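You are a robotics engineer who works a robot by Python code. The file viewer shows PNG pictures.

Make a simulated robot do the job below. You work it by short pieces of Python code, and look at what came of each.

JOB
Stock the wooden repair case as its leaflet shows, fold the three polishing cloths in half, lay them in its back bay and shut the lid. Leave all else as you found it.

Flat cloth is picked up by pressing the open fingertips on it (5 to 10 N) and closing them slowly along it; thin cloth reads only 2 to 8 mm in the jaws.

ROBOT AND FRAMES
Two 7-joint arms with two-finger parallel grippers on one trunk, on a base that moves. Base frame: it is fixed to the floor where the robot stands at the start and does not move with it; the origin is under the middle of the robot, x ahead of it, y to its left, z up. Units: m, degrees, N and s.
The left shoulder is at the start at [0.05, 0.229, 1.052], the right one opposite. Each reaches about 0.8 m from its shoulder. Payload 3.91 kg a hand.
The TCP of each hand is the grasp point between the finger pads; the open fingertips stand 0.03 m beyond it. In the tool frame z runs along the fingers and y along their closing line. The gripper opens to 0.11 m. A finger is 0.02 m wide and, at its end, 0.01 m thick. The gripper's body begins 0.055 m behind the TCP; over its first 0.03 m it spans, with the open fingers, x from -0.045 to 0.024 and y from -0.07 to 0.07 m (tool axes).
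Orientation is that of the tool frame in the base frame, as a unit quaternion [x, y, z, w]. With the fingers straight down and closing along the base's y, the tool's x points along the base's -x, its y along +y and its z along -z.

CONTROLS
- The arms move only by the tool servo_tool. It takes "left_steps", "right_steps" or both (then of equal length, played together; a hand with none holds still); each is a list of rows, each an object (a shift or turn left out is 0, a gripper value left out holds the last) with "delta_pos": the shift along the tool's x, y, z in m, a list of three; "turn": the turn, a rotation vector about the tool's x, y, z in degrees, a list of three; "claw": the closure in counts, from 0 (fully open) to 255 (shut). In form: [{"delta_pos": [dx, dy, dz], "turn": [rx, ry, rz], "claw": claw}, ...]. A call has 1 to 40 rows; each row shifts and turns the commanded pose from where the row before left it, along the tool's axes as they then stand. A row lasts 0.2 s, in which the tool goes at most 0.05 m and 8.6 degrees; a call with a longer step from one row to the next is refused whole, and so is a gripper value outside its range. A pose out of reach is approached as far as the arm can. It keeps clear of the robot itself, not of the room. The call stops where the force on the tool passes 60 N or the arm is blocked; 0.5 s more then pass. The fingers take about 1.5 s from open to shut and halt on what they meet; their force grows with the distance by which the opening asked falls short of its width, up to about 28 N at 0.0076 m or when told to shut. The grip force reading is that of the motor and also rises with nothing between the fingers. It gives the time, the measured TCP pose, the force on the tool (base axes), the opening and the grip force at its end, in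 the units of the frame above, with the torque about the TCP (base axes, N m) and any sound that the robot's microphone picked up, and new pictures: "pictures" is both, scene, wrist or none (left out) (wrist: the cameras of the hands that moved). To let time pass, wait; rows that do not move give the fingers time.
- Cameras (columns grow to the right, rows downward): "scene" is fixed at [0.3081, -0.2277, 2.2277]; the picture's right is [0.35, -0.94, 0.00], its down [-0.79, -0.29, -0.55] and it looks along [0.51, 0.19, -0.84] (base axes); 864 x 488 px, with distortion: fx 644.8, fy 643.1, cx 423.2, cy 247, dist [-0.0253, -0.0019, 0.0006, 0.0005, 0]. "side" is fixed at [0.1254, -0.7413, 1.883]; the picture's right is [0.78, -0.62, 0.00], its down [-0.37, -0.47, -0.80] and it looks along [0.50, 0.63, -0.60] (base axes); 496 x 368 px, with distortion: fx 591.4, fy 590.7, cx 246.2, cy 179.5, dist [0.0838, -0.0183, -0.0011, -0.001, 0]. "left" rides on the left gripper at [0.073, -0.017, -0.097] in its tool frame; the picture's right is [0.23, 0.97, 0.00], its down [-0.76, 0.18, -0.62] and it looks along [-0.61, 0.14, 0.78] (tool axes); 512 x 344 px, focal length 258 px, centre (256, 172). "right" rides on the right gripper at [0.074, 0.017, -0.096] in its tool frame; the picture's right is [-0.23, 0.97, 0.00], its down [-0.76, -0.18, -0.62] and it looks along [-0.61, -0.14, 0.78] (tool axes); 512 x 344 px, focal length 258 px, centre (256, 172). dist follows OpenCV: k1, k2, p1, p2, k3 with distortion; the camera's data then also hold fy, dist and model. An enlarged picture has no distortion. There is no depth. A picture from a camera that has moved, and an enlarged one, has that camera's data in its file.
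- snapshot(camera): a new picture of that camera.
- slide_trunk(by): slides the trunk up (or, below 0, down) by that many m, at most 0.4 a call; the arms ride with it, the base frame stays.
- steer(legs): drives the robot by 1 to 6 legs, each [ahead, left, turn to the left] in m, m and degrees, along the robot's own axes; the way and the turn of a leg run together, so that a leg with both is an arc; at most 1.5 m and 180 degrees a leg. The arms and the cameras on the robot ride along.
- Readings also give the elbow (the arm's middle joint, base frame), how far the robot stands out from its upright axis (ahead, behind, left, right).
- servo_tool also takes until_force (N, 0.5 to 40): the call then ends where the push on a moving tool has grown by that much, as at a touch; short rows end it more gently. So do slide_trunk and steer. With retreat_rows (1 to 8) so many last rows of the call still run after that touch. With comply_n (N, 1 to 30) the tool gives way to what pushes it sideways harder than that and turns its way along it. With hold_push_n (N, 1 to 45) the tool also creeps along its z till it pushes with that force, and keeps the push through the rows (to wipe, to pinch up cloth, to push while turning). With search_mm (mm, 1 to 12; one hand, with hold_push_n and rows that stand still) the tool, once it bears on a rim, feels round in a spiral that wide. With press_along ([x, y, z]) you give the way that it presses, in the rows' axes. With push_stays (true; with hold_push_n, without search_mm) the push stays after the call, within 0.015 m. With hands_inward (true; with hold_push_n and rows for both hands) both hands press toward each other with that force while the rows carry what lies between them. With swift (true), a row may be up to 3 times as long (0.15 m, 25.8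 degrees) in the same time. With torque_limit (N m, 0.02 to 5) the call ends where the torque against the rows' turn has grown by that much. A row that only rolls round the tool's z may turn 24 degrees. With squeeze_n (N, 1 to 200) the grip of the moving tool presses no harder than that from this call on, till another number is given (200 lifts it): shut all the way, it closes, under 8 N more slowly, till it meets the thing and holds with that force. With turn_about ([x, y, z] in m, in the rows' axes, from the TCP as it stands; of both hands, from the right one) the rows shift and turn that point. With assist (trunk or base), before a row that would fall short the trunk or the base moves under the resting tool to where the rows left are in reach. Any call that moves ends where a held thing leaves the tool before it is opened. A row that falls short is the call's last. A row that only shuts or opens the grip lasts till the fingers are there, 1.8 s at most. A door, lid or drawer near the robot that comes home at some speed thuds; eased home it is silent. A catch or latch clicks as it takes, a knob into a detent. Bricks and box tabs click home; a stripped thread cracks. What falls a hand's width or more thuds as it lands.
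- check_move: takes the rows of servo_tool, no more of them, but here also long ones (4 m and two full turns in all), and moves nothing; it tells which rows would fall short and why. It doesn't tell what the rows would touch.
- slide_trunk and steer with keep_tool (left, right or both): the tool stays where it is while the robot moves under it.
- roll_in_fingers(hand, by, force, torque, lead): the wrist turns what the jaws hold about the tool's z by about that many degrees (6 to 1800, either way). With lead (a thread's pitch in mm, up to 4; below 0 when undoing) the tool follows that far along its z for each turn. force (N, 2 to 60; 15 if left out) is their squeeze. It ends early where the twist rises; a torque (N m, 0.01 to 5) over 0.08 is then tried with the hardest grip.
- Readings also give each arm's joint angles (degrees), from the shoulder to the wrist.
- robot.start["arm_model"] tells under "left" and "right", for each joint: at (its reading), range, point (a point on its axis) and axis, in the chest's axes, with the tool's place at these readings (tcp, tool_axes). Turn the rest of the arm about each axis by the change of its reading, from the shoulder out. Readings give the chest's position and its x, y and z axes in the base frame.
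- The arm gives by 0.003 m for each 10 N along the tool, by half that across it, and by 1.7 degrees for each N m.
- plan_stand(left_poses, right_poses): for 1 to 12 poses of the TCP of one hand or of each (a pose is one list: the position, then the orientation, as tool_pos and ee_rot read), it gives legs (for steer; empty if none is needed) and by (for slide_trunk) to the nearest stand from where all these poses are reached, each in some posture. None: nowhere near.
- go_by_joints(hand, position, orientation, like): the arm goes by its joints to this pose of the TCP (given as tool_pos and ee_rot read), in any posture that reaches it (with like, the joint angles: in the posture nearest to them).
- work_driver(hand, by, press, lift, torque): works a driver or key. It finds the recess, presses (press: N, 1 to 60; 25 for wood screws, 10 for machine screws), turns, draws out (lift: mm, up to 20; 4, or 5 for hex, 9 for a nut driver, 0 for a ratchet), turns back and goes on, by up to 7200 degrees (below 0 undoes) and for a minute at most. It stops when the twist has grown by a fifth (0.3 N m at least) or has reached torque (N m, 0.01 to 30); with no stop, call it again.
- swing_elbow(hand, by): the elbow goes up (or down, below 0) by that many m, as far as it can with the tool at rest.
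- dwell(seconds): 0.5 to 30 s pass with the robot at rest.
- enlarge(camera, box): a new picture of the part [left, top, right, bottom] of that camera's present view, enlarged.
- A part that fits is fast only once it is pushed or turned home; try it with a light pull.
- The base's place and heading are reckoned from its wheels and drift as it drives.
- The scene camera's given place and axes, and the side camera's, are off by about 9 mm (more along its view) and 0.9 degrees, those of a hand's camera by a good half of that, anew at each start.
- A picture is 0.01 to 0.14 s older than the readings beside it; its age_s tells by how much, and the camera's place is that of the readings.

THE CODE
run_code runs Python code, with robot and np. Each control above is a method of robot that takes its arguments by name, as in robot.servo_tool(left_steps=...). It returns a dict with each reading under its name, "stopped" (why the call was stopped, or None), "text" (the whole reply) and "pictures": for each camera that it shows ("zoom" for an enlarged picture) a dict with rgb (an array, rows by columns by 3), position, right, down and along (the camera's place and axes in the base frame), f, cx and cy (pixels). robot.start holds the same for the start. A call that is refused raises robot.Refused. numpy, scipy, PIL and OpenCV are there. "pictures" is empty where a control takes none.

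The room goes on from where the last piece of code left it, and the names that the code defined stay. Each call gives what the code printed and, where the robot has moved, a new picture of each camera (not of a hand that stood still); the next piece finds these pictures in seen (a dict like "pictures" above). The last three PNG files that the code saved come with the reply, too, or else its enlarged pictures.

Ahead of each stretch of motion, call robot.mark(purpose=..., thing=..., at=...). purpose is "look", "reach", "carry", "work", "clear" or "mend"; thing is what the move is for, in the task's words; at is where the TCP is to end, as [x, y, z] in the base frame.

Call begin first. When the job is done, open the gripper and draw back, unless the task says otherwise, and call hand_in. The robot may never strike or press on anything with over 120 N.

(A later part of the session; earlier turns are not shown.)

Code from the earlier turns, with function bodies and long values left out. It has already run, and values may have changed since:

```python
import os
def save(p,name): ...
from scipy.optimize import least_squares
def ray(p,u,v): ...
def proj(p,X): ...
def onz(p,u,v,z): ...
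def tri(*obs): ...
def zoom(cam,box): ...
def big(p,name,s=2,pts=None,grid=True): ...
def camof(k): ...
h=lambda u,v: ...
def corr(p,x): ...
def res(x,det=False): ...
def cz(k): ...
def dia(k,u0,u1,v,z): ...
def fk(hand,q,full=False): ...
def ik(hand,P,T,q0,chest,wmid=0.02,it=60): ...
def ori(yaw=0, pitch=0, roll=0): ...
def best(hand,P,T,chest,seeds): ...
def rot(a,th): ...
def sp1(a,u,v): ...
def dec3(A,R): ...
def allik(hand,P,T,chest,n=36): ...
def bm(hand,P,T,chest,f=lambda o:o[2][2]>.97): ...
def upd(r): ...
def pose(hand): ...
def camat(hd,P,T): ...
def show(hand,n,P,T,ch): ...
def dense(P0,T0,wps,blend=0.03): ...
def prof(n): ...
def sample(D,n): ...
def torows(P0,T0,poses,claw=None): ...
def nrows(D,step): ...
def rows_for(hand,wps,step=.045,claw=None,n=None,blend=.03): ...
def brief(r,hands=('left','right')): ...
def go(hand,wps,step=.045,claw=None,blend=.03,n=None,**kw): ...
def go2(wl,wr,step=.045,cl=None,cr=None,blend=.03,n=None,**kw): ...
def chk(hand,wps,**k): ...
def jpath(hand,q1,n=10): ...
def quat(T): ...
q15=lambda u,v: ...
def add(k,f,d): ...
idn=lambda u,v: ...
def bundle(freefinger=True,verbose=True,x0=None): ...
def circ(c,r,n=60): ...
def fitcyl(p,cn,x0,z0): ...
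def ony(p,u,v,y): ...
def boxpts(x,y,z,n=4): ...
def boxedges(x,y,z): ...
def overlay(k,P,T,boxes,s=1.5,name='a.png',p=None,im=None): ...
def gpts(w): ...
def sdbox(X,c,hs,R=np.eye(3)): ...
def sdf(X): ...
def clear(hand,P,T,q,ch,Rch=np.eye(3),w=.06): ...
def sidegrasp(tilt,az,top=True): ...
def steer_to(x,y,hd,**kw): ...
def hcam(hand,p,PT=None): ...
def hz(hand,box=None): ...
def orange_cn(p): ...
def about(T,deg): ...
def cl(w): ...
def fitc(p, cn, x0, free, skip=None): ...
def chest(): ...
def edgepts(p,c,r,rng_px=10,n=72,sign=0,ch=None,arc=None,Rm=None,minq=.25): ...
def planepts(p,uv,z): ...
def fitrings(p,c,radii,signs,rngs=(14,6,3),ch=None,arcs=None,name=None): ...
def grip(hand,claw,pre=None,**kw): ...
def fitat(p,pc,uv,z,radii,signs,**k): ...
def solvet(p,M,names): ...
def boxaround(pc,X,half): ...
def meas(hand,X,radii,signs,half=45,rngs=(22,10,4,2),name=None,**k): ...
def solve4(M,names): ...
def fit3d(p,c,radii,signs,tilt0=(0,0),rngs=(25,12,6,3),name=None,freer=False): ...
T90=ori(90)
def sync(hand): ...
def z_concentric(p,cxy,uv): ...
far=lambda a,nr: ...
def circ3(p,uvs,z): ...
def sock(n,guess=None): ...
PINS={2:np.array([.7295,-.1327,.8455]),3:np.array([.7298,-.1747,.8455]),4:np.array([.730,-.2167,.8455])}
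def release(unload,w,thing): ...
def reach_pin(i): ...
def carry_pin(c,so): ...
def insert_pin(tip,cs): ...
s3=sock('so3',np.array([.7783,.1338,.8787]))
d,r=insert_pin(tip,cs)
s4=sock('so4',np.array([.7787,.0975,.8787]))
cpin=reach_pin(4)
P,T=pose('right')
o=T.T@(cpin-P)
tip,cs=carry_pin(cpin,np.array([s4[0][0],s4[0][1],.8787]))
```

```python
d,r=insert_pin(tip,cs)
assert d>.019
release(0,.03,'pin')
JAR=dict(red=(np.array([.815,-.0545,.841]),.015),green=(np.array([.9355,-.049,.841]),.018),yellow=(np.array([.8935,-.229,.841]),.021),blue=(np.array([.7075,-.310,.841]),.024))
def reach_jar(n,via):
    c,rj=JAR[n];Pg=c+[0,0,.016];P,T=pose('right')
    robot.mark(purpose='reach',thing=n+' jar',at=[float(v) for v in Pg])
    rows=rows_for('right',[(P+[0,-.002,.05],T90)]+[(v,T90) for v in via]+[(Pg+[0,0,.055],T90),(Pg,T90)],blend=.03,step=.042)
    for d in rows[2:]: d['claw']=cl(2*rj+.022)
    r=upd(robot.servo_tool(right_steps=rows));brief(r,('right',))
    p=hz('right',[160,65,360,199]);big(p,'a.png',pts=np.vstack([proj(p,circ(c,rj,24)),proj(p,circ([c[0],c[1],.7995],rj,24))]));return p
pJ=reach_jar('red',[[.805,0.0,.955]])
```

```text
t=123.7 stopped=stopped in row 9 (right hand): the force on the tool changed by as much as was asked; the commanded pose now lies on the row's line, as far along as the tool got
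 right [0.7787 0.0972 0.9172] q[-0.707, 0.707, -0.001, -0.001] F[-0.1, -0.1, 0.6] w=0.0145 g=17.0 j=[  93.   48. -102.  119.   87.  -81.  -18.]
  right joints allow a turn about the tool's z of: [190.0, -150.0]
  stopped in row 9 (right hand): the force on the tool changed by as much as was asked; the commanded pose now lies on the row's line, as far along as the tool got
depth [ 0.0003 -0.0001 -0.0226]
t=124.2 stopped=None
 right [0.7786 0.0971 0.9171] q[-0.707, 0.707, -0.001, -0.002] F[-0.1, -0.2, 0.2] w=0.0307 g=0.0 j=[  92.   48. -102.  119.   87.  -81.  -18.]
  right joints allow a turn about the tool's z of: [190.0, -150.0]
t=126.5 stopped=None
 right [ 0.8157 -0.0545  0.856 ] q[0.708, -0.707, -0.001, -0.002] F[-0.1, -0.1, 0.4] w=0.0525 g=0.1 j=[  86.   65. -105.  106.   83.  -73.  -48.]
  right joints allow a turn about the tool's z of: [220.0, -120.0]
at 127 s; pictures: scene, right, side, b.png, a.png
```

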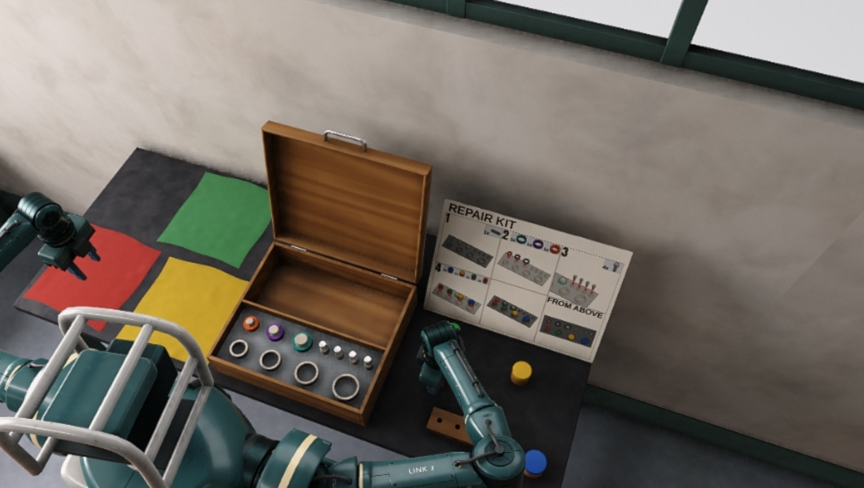

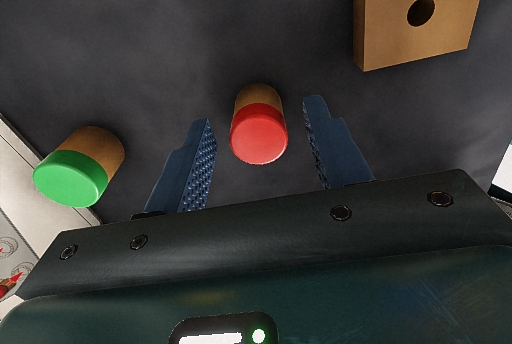

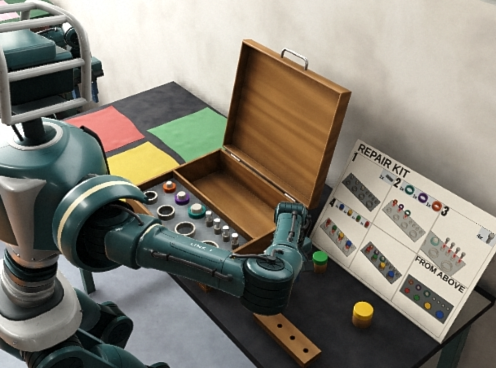

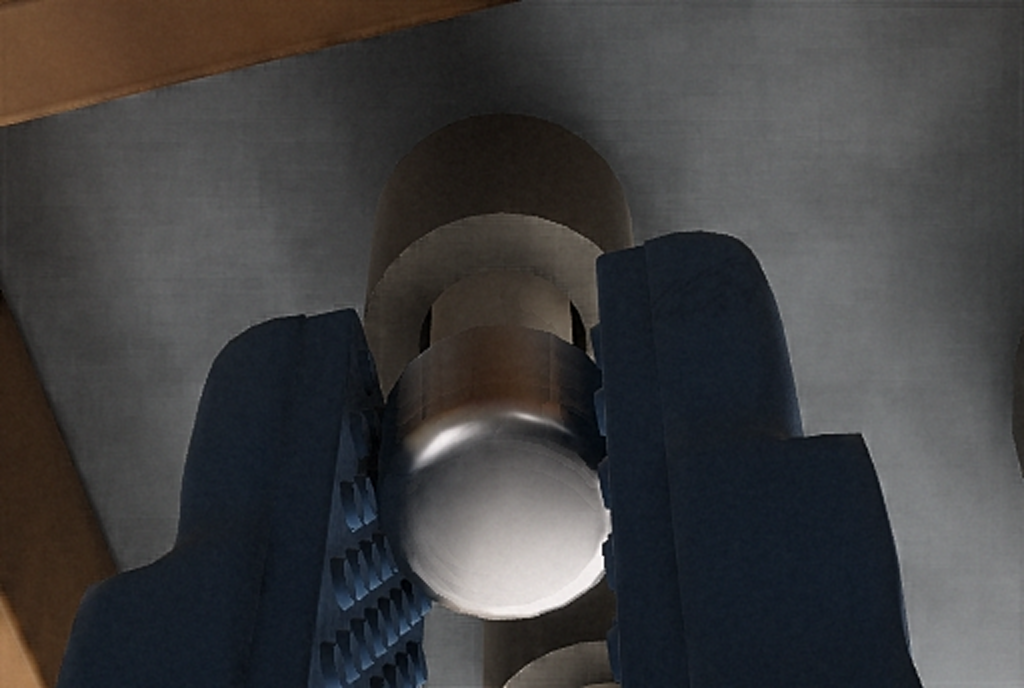

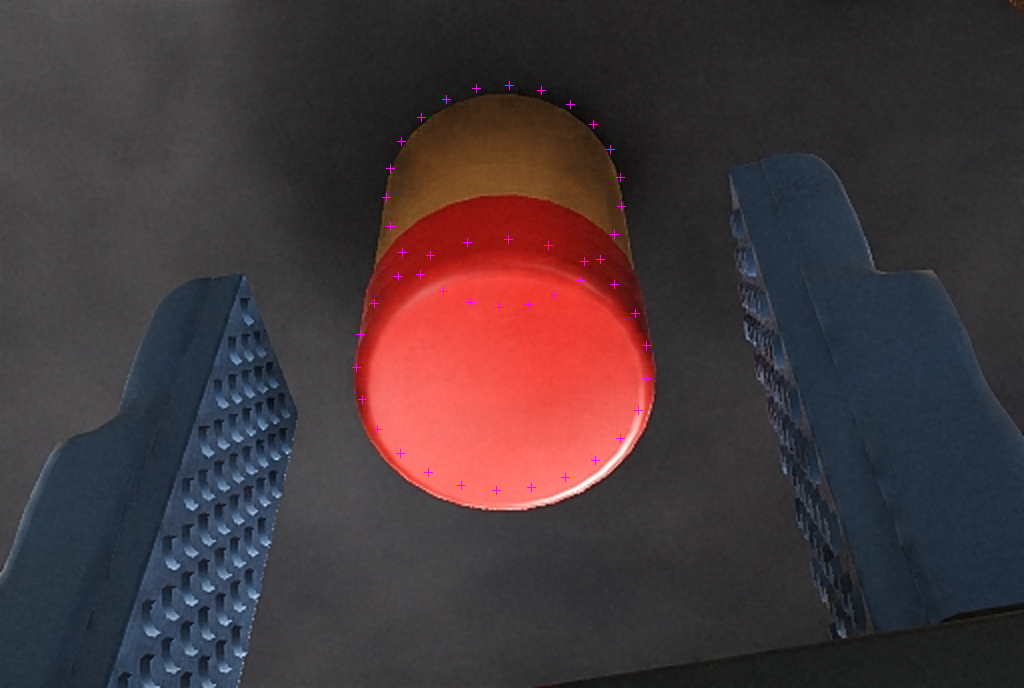

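```python
TR=.7995
def fitjar(p,c,rj,z0=TR,name=None,rngs=(16,8,4,2)):
    x=np.array([c[0],c[1],rj,rj+.0005,c[2]])
    for rg_ in rngs:
        ax=proj(p,[[x[0],x[1],z0],[x[0],x[1],x[4]]]);u=(ax[1]-ax[0]);u/=np.linalg.norm(u)
        Eb=edgepts(p,[x[0],x[1],z0],x[2],rg_,n=120,sign=-1,ch=[1,.3,-.8],arc=lambda a,nr:nr@u<-.05)
        Et=edgepts(p,[x[0],x[1],x[4]],x[3],rg_,n=120,sign=0,arc=lambda a,nr:nr@u>-.1)
        def f(x): return np.r_[np.linalg.norm(planepts(p,Eb,z0)[:,:2]-x[:2],axis=1)-x[2],np.linalg.norm(planepts(p,Et,x[4])[:,:2]-x[:2],axis=1)-x[3]]
        s=least_squares(f,x,loss='cauchy',f_scale=1e-4,x_scale=.001);x=s.x
    if name: big(p,name,pts=np.vstack([Eb,Et]))
    print('jar',x,'err',round(float(np.median(np.abs(s.fun))*1000),3));return x
xj=fitjar(pJ,JAR['red'][0],.015,name='a.png')
pg_=hz('right',[10,110,160,215]);xg=fitjar(pg_,JAR['green'][0],.018,name='b.png')
P,T=pose('right');print(T.T@(np.r_[xj[:2],TR]-P))
```

```text
jar [ 0.8153 -0.0533  0.0152  0.0152  0.8427] err 0.063
jar [ 0.9373 -0.047   0.018   0.0177  0.8432] err 0.093
[-0.001   0.0005  0.0565]
at 127 s; pictures: a.png, b.png
```

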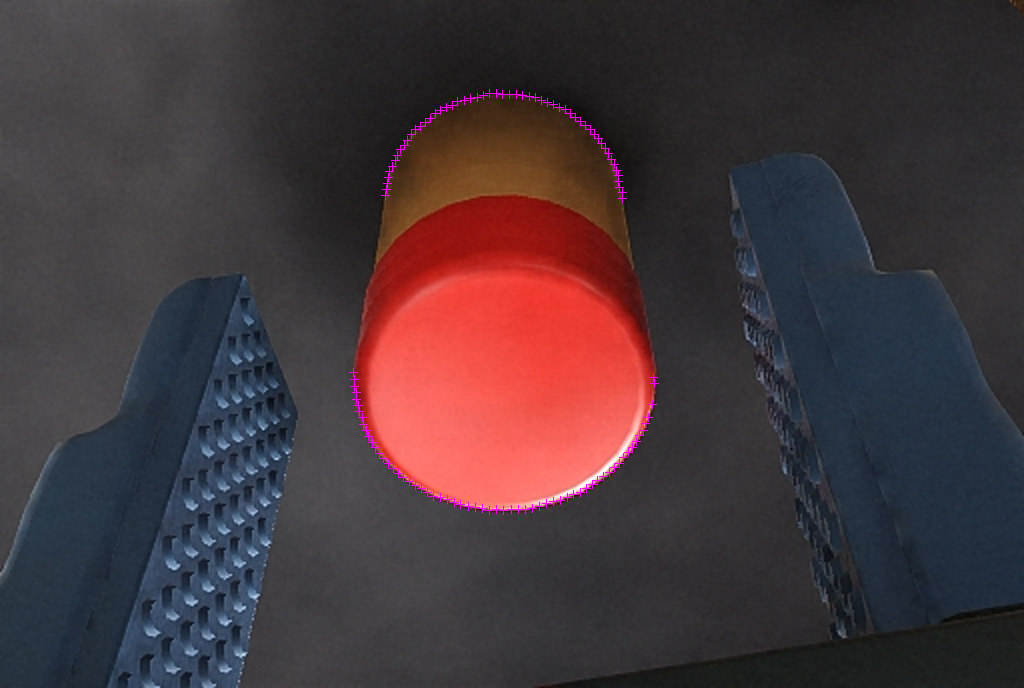

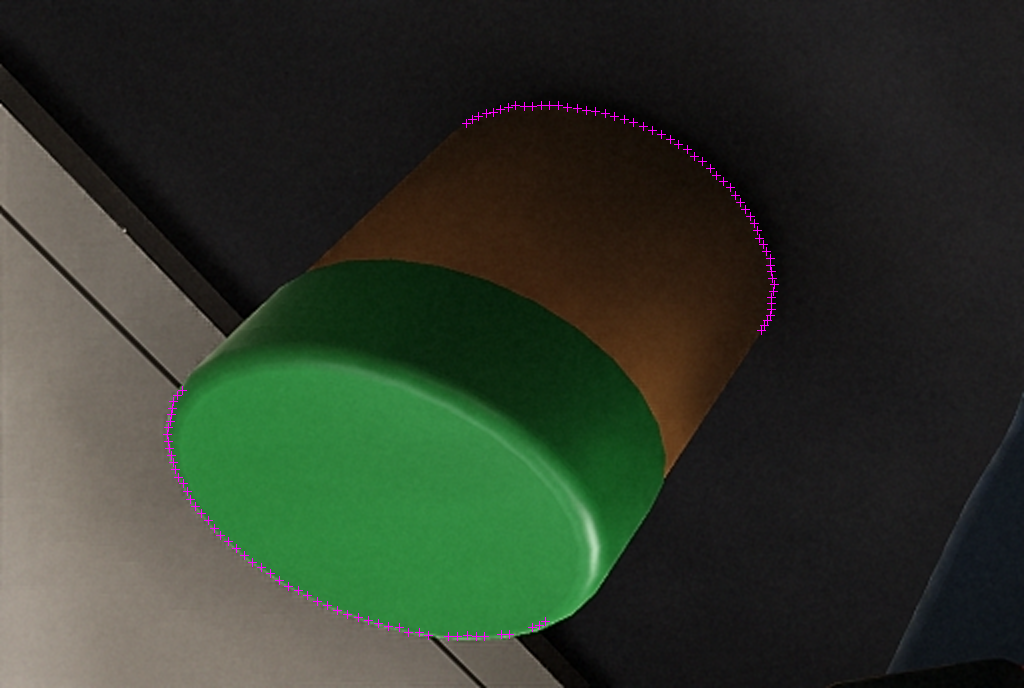

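```python
CUP=dict(red=(np.array([.7108,.3885,.876]),.016),green=(np.array([.7113,.3087,.876]),.019),yellow=(np.array([.7118,.2185,.876]),.022),blue=(np.array([.7122,.1243,.876]),.025))
TR=.8005
def carry_jar(n,xy,via):
    P,T=pose('right');c=np.r_[xy,TR];o=T.T@(c-P);dy=o[1]+.0005;rj=JAR[n][1]
    pre=[{'delta_pos':[0,float(dy),0],'claw':255}] if abs(dy)>.0012 else []
    r=grip('right',255,pre=pre,squeeze_n=16)
    assert abs(r['right_width']-2*rj)<.004
    P,T=pose('right');o=T.T@(c-P);o[1]=-.0005;cu,rc=CUP[n];Pt=cu-T90@o
    robot.mark(purpose='carry',thing=n+' jar',at=[float(v) for v in Pt-[0,0,.017]])
    r=go('right',[(P+[0,0,.07],T90)]+[(v,T90) for v in via]+[(Pt+[0,0,.05],T90),(Pt+[0,0,.014],T90)],blend=.03,step=.042)
    return look_jar(n,o)
def look_jar(n,o):
    cu,rc=CUP[n];rj=JAR[n][1];P,T=pose('right');p=hz('right',[165,45,350,169])
    cs=cu.copy()
    for rg_ in(12,6,3):
        E=edgepts(p,cs,rc+.004,rg_,n=120,sign=-1,arc=lambda a,nr:nr[1]<-.15);Q=planepts(p,E,cs[2])[:,:2]
        s=least_squares(lambda x:np.linalg.norm(Q-x[:2],axis=1)-x[2],np.r_[cs[:2],rc+.004],loss='cauchy',f_scale=1e-4,x_scale=.001);rfree=s.x[2]
        s=least_squares(lambda x:np.linalg.norm(Q-x,axis=1)-rc-.004,cs[:2],loss='cauchy',f_scale=1e-4,x_scale=.001);cs[:2]=s.x
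    b=P+T@o
    for rg_ in(10,5,3):
        E2=edgepts(p,b,rj,rg_,n=120,sign=0,arc=lambda a,nr:nr[1]<-.15);Q=planepts(p,E2,b[2])[:,:2]
        s=least_squares(lambda x:np.linalg.norm(Q-x,axis=1)-rj,b[:2],loss='cauchy',f_scale=1e-4,x_scale=.001);b[:2]=s.x
    o2=T.T@(b-P);print('cup',cs,'rfree',round(rfree,4),'base',b,'off',o,o2);big(p,'a.png',pts=np.vstack([E,E2]));return o2,cs
oj,cs=carry_jar('red',[.8153,-.0537],[[.77,.04,.985]])
```

```text
t=128.2 stopped=None
 right [ 0.8156 -0.0543  0.8563] q[0.708, -0.707, 0.0, -0.002] F[-0.1, -0.2, 0.4] w=0.0297 g=17.4 j=[  86.   65. -105.  106.   83.  -73.  -48.]
  right joints allow a turn about the tool's z of: [220.0, -120.0]
t=132.0 stopped=None
 right [0.7102 0.3881 0.9459] q[-0.707, 0.707, 0.001, 0.0] F[-0.3, -0.4, 0.3] w=0.0297 g=16.5 j=[ 95.  -6. -97.  95.  94. -82.  11.]
  right joints allow a turn about the tool's z of: [160.0, -180.0]
cup [0.7105 0.3893 0.876 ] rfree 0.0202 base [0.7098 0.3887 0.8901] off [-0.0004 -0.0005  0.0558] [-0.0005  0.0004  0.0558]
at 132 s; pictures: scene, right, side, a.png
```

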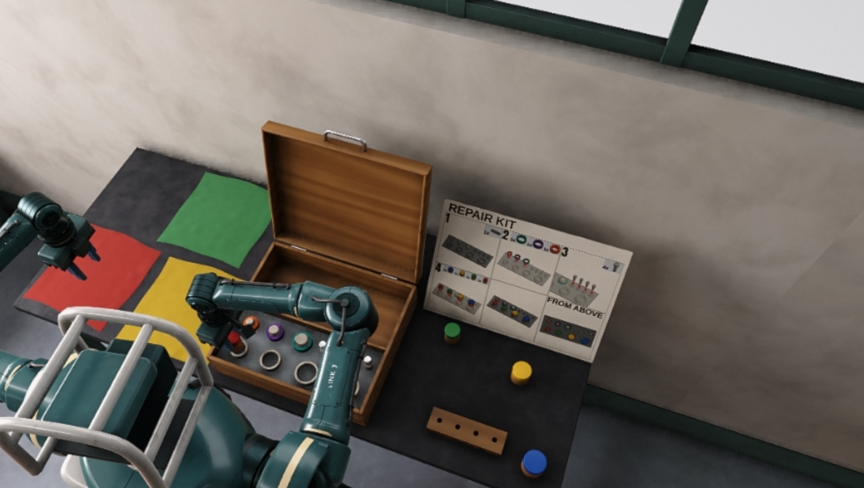

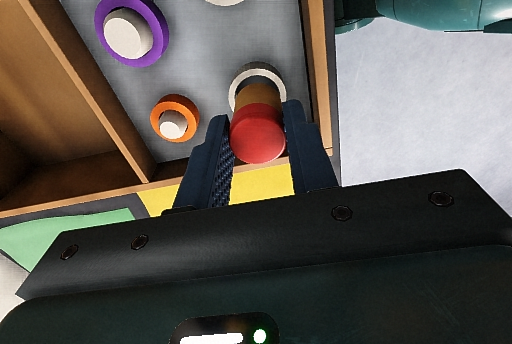

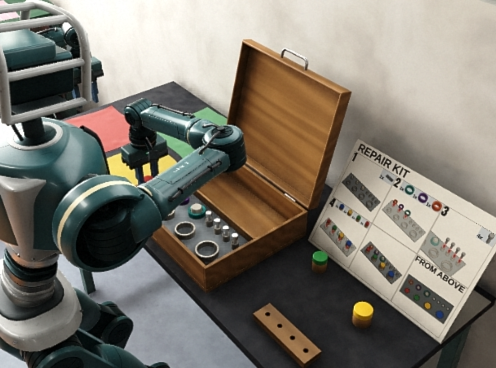

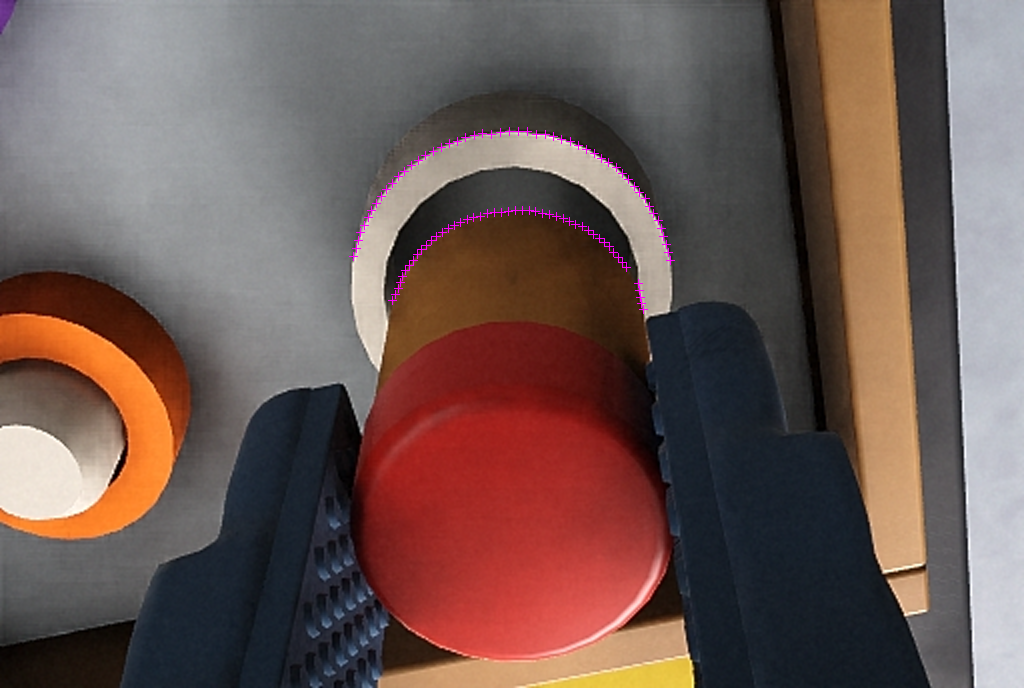

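```python
def insert_jar(n,o,cs):
    Pt=cs-T90@o;P,T=pose('right')
    robot.mark(purpose='carry',thing=n+' jar',at=[float(v) for v in Pt-[0,0,.017]])
    r=upd(robot.servo_tool(right_steps=torows(P,T,[(Pt+[0,0,z],T90) for z in np.arange(.009,-.025,-.0045)]),until_force=7));brief(r,('right',))
    P,T=pose('right');print('depth',P-Pt);p=hz('right',[165,55,350,179]);big(p,'b.png');return (Pt-P)[2],r
d,r=insert_jar('red',oj,cs+[0,-.0003,0])
```

```text
t=134.1 stopped=stopped in row 8 (right hand): the force on the tool changed by as much as was asked; the commanded pose now lies on the row's line, as far along as the tool got
 right [0.7109 0.3879 0.9174] q[-0.707, 0.707, 0.001, 0.0] F[0.0, 0.0, 0.3] w=0.0297 g=16.1 j=[  92.   -6. -100.   95.   91.  -80.   11.]
  right joints allow a turn about the tool's z of: [160.0, -180.0]
  stopped in row 8 (right hand): the force on the tool changed by as much as was asked; the commanded pose now lies on the row's line, as far along as the tool got
depth [ 0.     -0.0005 -0.0144]
at 134 s; pictures: scene, right, side, b.png
```

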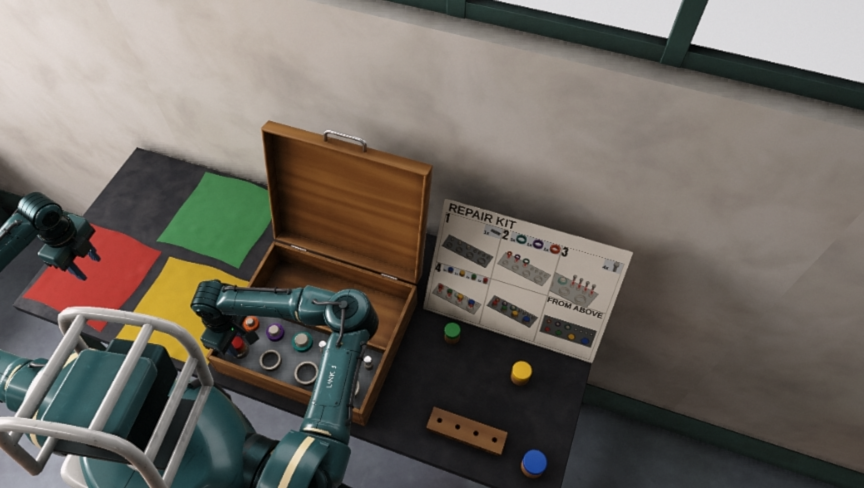

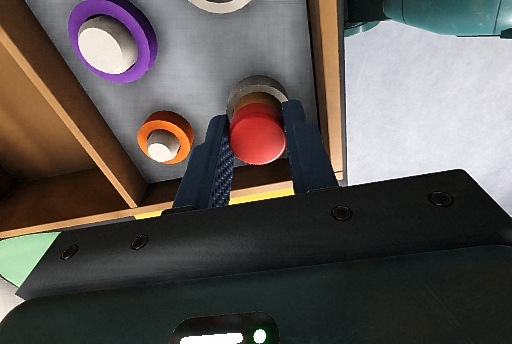

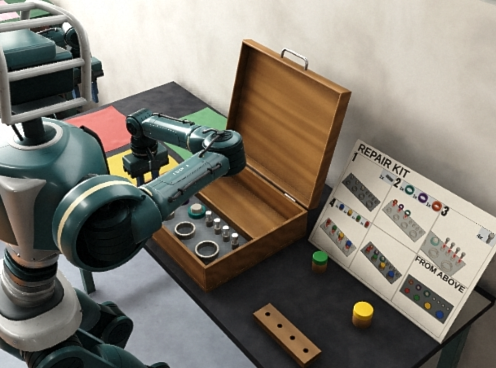

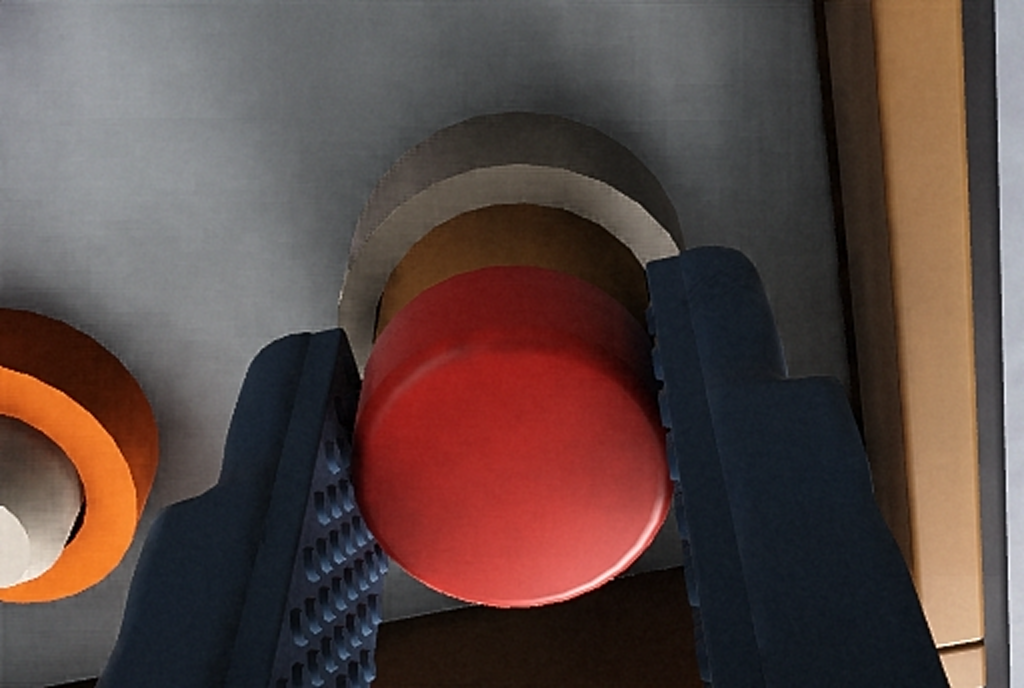

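```python
c2,rad,_=meas('right',CUP['green'][0],[.023,.019],[-1,1],half=60,rngs=(10,5,2)) if proj(hz('right'),CUP['green'][0])[0][1]>20 else (None,None,None)
release(0,.040,'red jar')
JAR['green']=(np.array([.9365,-.0475,.843]),.018)
JAR['green'][0][2]=.841
pJ=reach_jar('green',[[.75,.3,.97],[.91,0.0,.96]])
xj=fitjar(pJ,JAR['green'][0]+[0,0,.002],.018,z0=TR,name='a.png')
```

```text
t=134.7 stopped=None
 right [0.7109 0.3879 0.9173] q[-0.707, 0.707, 0.001, 0.0] F[-0.2, -0.2, 0.3] w=0.0406 g=0.0 j=[  92.   -6. -100.   95.   91.  -80.   11.]
  right joints allow a turn about the tool's z of: [160.0, -180.0]
t=138.7 stopped=None
 right [ 0.9361 -0.0474  0.8583] q[-0.707, 0.707, 0.0, 0.0] F[-0.3, -0.1, 0.5] w=0.0578 g=0.0 j=[  84.   46. -101.   74.   90.  -74.  -62.]
  right joints allow a turn about the tool's z of: [230.0, -110.0]
jar [ 0.9347 -0.0475  0.0183  0.0183  0.8434] err 0.065
at 139 s; pictures: scene, right, side, a.png
```

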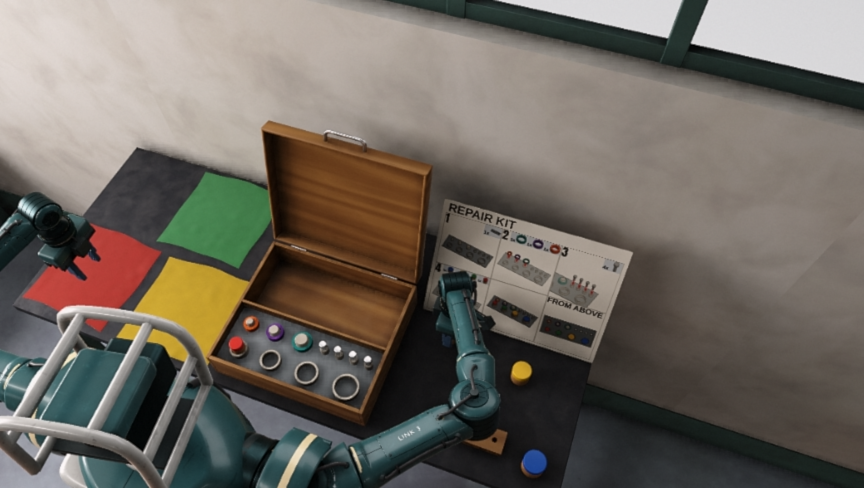

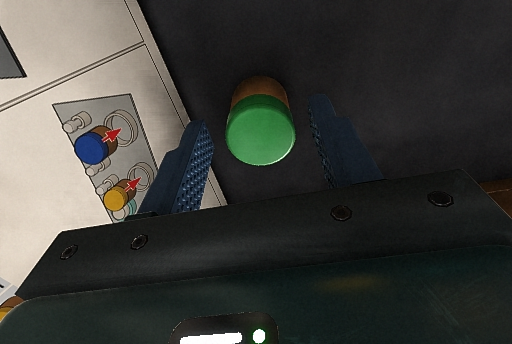

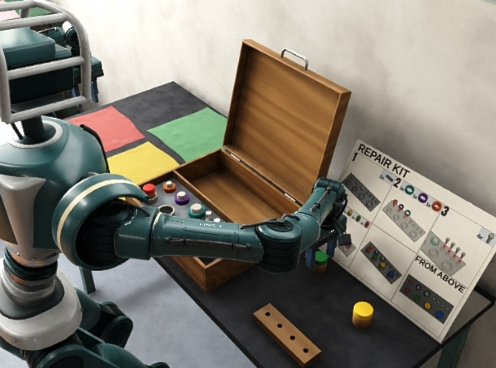

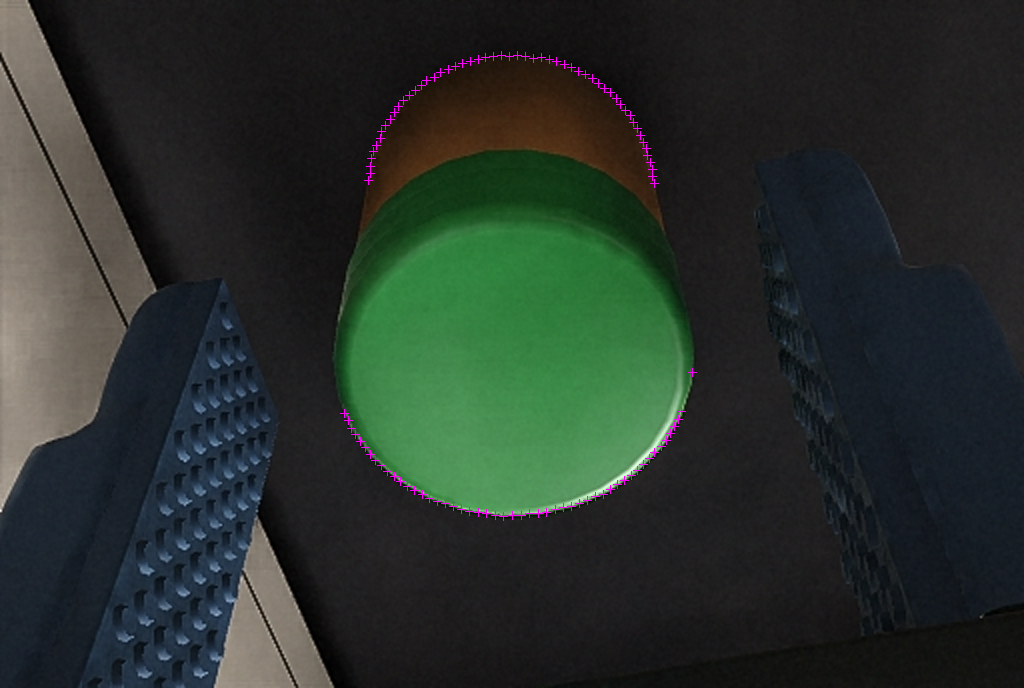

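```python
def setTR(x,rj,p):
    global TR
    o=p['position'];k=rj*1.006/x[2];b=o+(np.r_[x[:2],TR]-o)*k;b[2]=np.clip(b[2],.799,.803);k=(b[2]-o[2])/(TR-o[2]);b=o+(np.r_[x[:2],TR]-o)*k;TR=b[2];print('base',b);return b[:2]
xy=setTR(xj,.018,pJ)
oj,cs=carry_jar('green',xy,[[.885,0.0,.985]])
```

```text
base [ 0.9346 -0.0481  0.802 ]
t=139.5 stopped=None
 right [ 0.934  -0.0473  0.8585] q[-0.707, 0.707, 0.0, 0.0] F[-0.3, -0.1, 0.3] w=0.0426 g=0.1 j=[  84.   46. -101.   74.   90.  -74.  -61.]
  right joints allow a turn about the tool's z of: [230.0, -110.0]
Traceback (most recent call last):
  File "code83", line 6, in <module>
    oj,cs=carry_jar('green',xy,[[.885,0.0,.985]])
          ~~~~~~~~~^^^^^^^^^^^^^^^^^^^^^^^^^^^^^^
  File "code80", line 8, in carry_jar
    assert abs(r['right_width']-2*rj)<.004
           ^^^^^^^^^^^^^^^^^^^^^^^^^^^^^^^
AssertionError
at 140 s; pictures: scene, right, side
```

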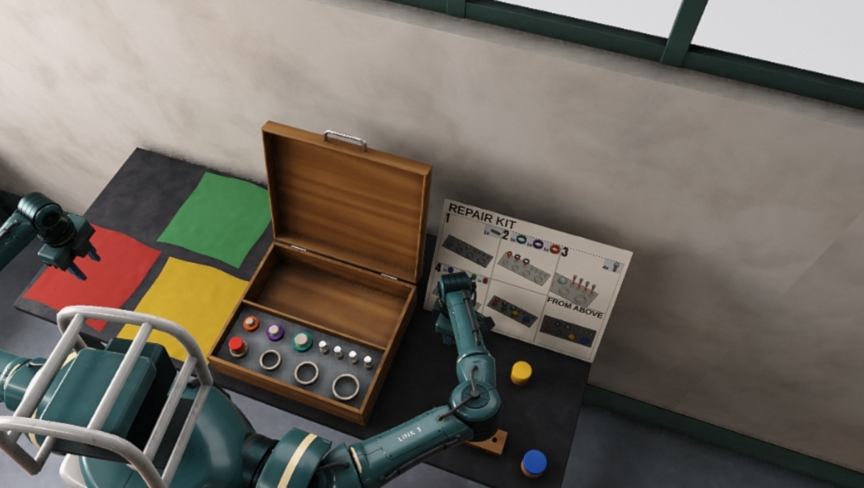

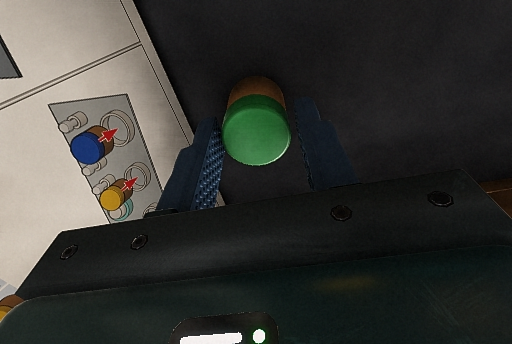

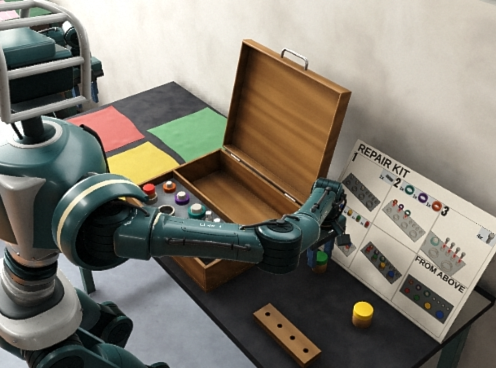

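```python
def carry_jar(n,xy,via):
    P,T=pose('right');c=np.r_[xy,TR];o=T.T@(c-P);dy=o[1]-.0002;rj=JAR[n][1]
    pre=[{'delta_pos':[0,float(dy),0]}] if abs(dy)>.0014 else []
    r=grip('right',255,pre=pre,squeeze_n=16)
    if r['right_grasp_force']<5: r=grip('right',255)
    assert abs(r['right_width']-2*rj)<.004
    P,T=pose('right');o=T.T@(c-P);o[1]=.0003;cu,rc=CUP[n];Pt=cu-T90@o
    robot.mark(purpose='carry',thing=n+' jar',at=[float(v) for v in Pt-[0,0,.017]])
    r=go('right',[(P+[0,0,.07],T90)]+[(v,T90) for v in via]+[(Pt+[0,0,.05],T90),(Pt+[0,0,.014],T90)],blend=.03,step=.042)
    return look_jar(n,o)
oj,cs=carry_jar('green',xy,[[.885,0.0,.985]])
```

```text
t=140.2 stopped=None
 right [ 0.9341 -0.0474  0.8585] q[-0.707, 0.707, 0.0, 0.0] F[-0.2, -0.1, 0.4] w=0.0356 g=13.9 j=[  84.   46. -101.   74.   90.  -74.  -61.]
  right joints allow a turn about the tool's z of: [230.0, -110.0]
t=143.6 stopped=None
 right [0.7115 0.3101 0.9448] q[-0.707, 0.707, -0.001, 0.0] F[-0.5, -0.4, 0.0] w=0.0356 g=13.8 j=[ 95.   8. -98. 110.  92. -82.  12.]
  right joints allow a turn about the tool's z of: [160.0, -180.0]
cup [0.7107 0.3085 0.876 ] rfree 0.023 base [0.7117 0.309  0.8883] off [0.0007 0.0003 0.0565] [ 0.001  -0.0001  0.0565]
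at 144 s; pictures: scene, right, side, a.png
```

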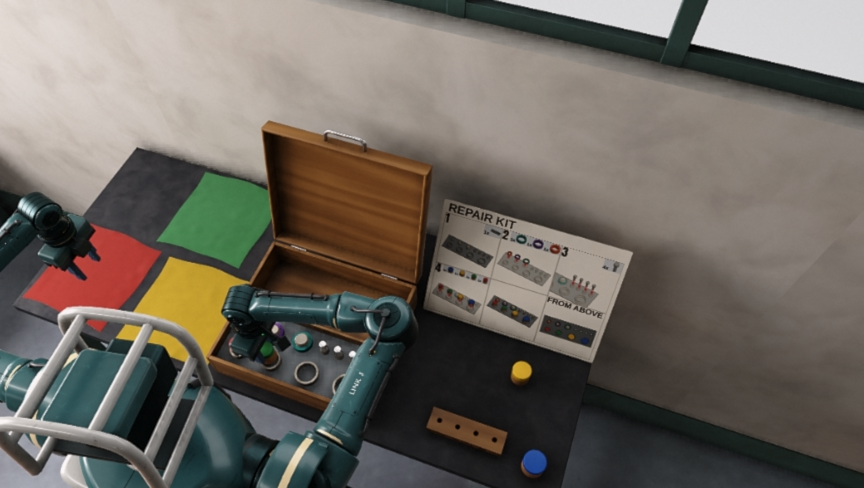

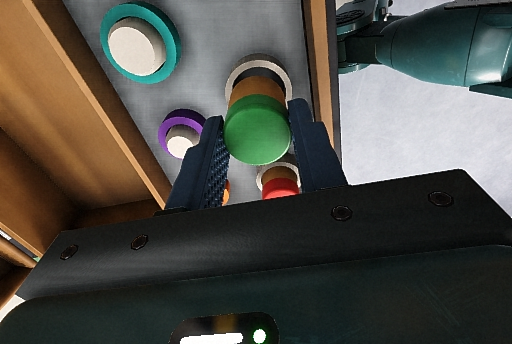

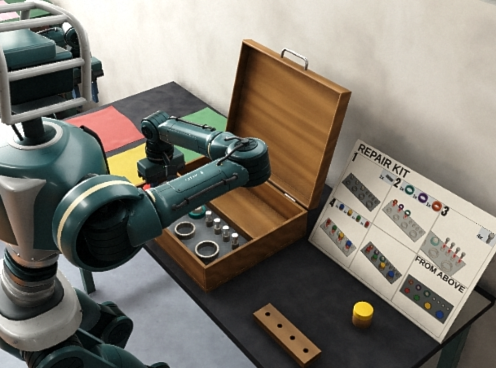

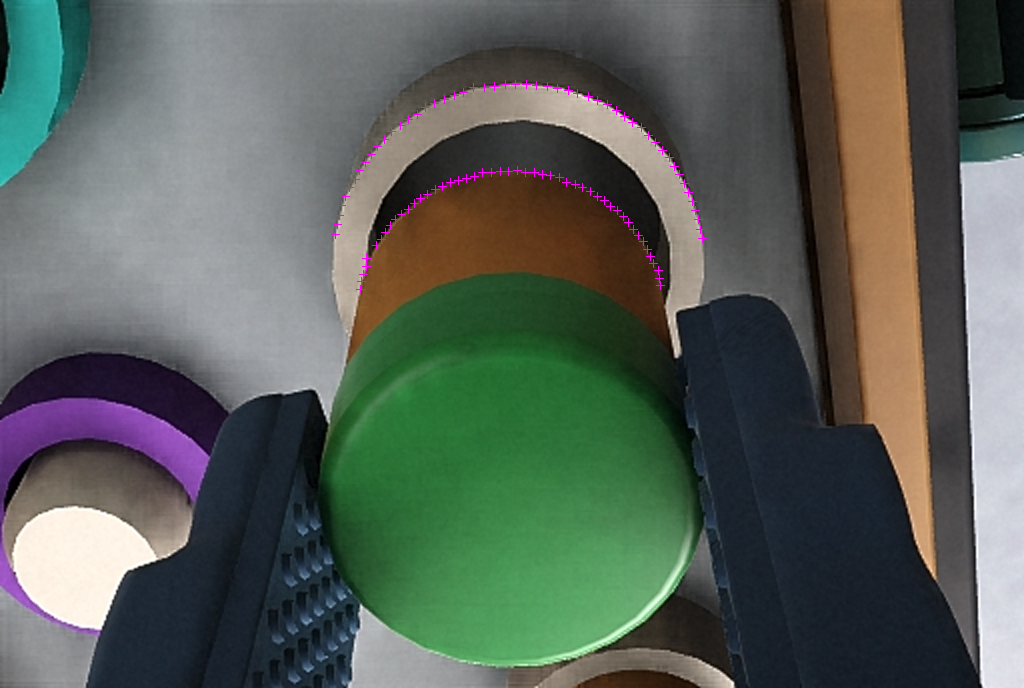

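```python
d,r=insert_jar('green',oj,cs)
assert d>.012
release(0,.045,'green jar')
JAR['yellow']=(np.array([.8938,-.2285,.841]),.021);TR=.8005
pJ=reach_jar('yellow',[[.745,.22,.97],[.86,-.13,.955]])
xj=fitjar(pJ,JAR['yellow'][0]+[0,0,.002],.021,z0=TR,name='a.png')
```

```text
t=145.8 stopped=stopped in row 8 (right hand): the force on the tool changed by as much as was asked; the commanded pose now lies on the row's line, as far along as the tool got
 right [0.7105 0.3094 0.919 ] q[-0.707, 0.707, -0.002, 0.001] F[-0.3, -0.3, 0.8] w=0.0356 g=13.8 j=[  93.    8. -101.  110.   89.  -79.   12.]
  right joints allow a turn about the tool's z of: [160.0, -180.0]
  stopped in row 8 (right hand): the force on the tool changed by as much as was asked; the commanded pose now lies on the row's line, as far along as the tool got
depth [-0.0001 -0.0001 -0.0135]
t=146.4 stopped=None
 right [0.7105 0.3094 0.919 ] q[-0.707, 0.707, -0.002, 0.001] F[-0.5, -0.2, 0.3] w=0.0446 g=0.0 j=[  93.    8. -101.  110.   89.  -79.   12.]
  right joints allow a turn about the tool's z of: [160.0, -180.0]
t=150.4 stopped=None
 right [ 0.8943 -0.2295  0.8558] q[0.708, -0.706, -0.004, 0.002] F[-0.2, -0.1, 0.3] w=0.0637 g=0.1 j=[  84.   62. -102.   64.   95.  -74.  -87.]
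  right joints allow a turn about the tool's z of: [260.0, -80.0]
jar [ 0.8933 -0.2281  0.0213  0.0214  0.8432] err 0.06
at 150 s; pictures: scene, right, side, b.png, a.png
```

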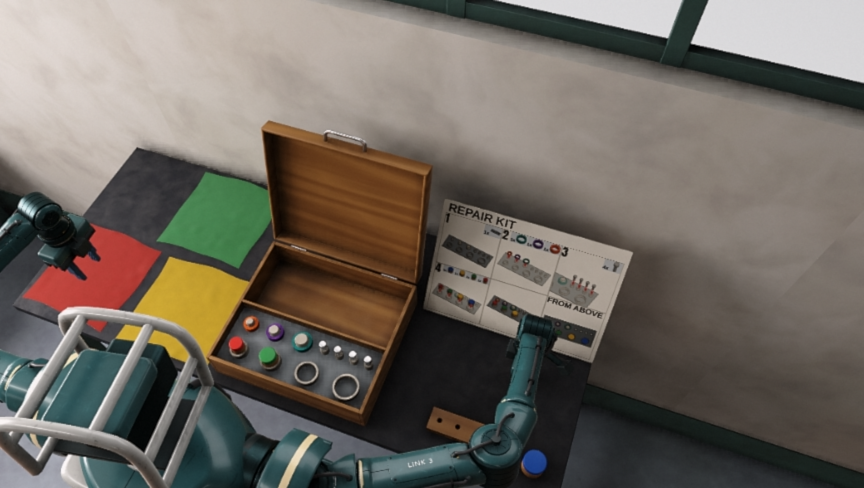

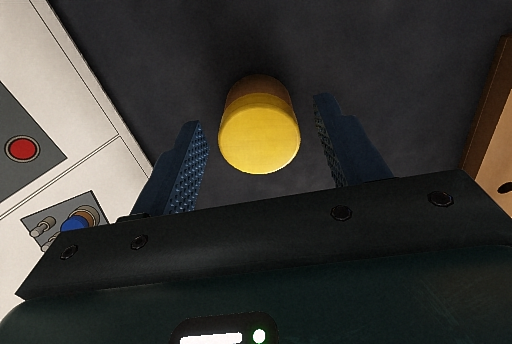

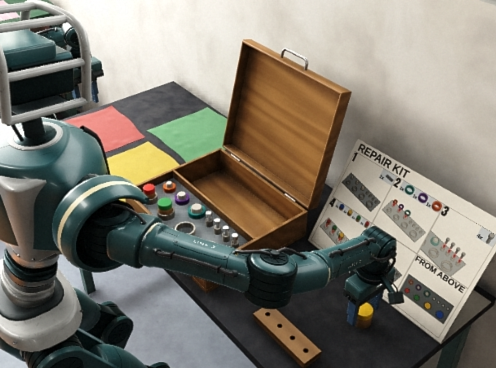

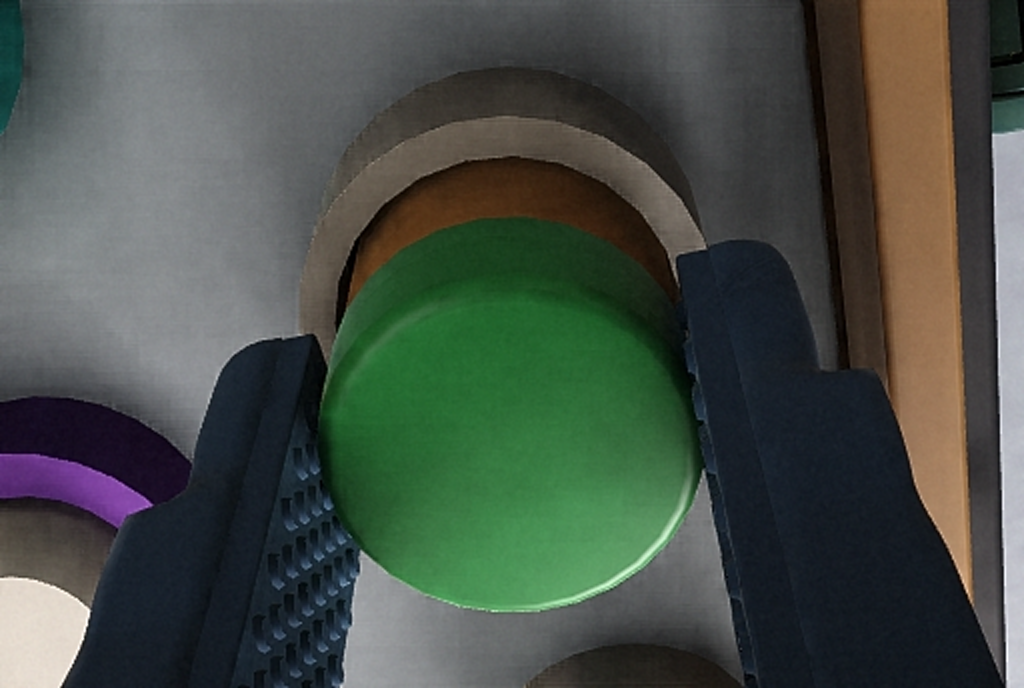

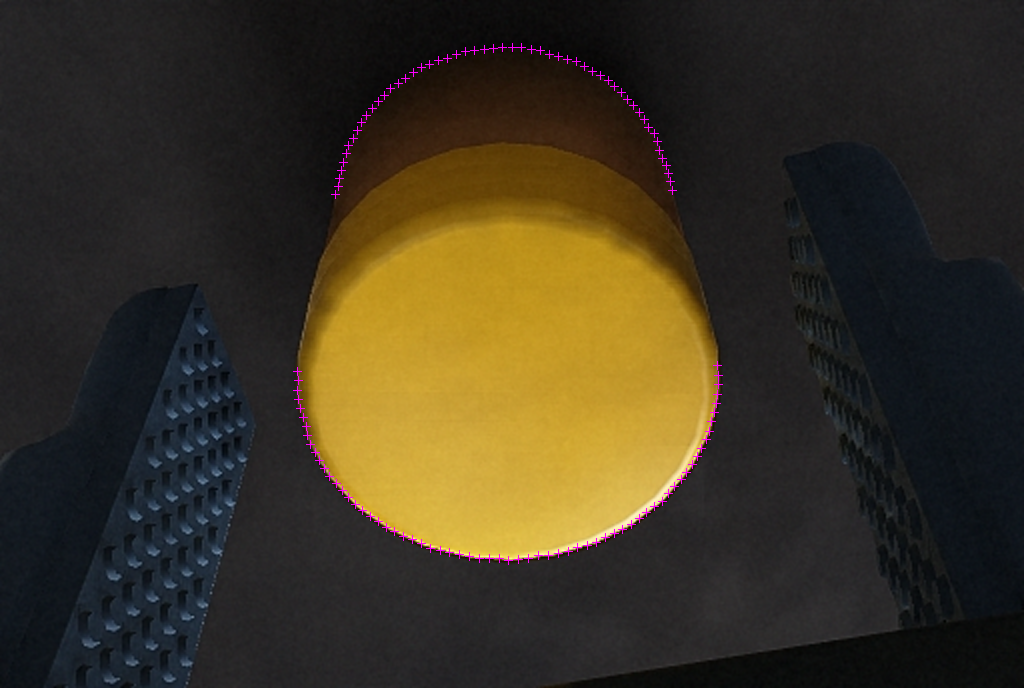

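```python
TR=.8008;JAR['yellow']=(JAR['yellow'][0],.0212)
oj,cs=carry_jar('yellow',xj[:2],[[.85,-.12,.975]])
```

```text
t=152.0 stopped=None
 right [ 0.8943 -0.2292  0.8558] q[0.708, -0.706, -0.004, 0.003] F[-0.3, -0.2, 0.2] w=0.0416 g=13.6 j=[  84.   62. -102.   65.   95.  -74.  -87.]
  right joints allow a turn about the tool's z of: [260.0, -80.0]
t=155.8 stopped=None
 right [0.7126 0.2177 0.9433] q[0.707, -0.707, 0.002, -0.004] F[-0.3, -0.1, 0.1] w=0.0416 g=13.9 j=[ 95.  26. -99. 124.  90. -82.   7.]
  right joints allow a turn about the tool's z of: [160.0, -180.0]
cup [0.7123 0.2182 0.876 ] rfree 0.0261 base [0.7132 0.2189 0.8883] off [-0.001   0.0003  0.055 ] [-0.001  -0.0001  0.055 ]
at 156 s; pictures: scene, right, side, a.png
```

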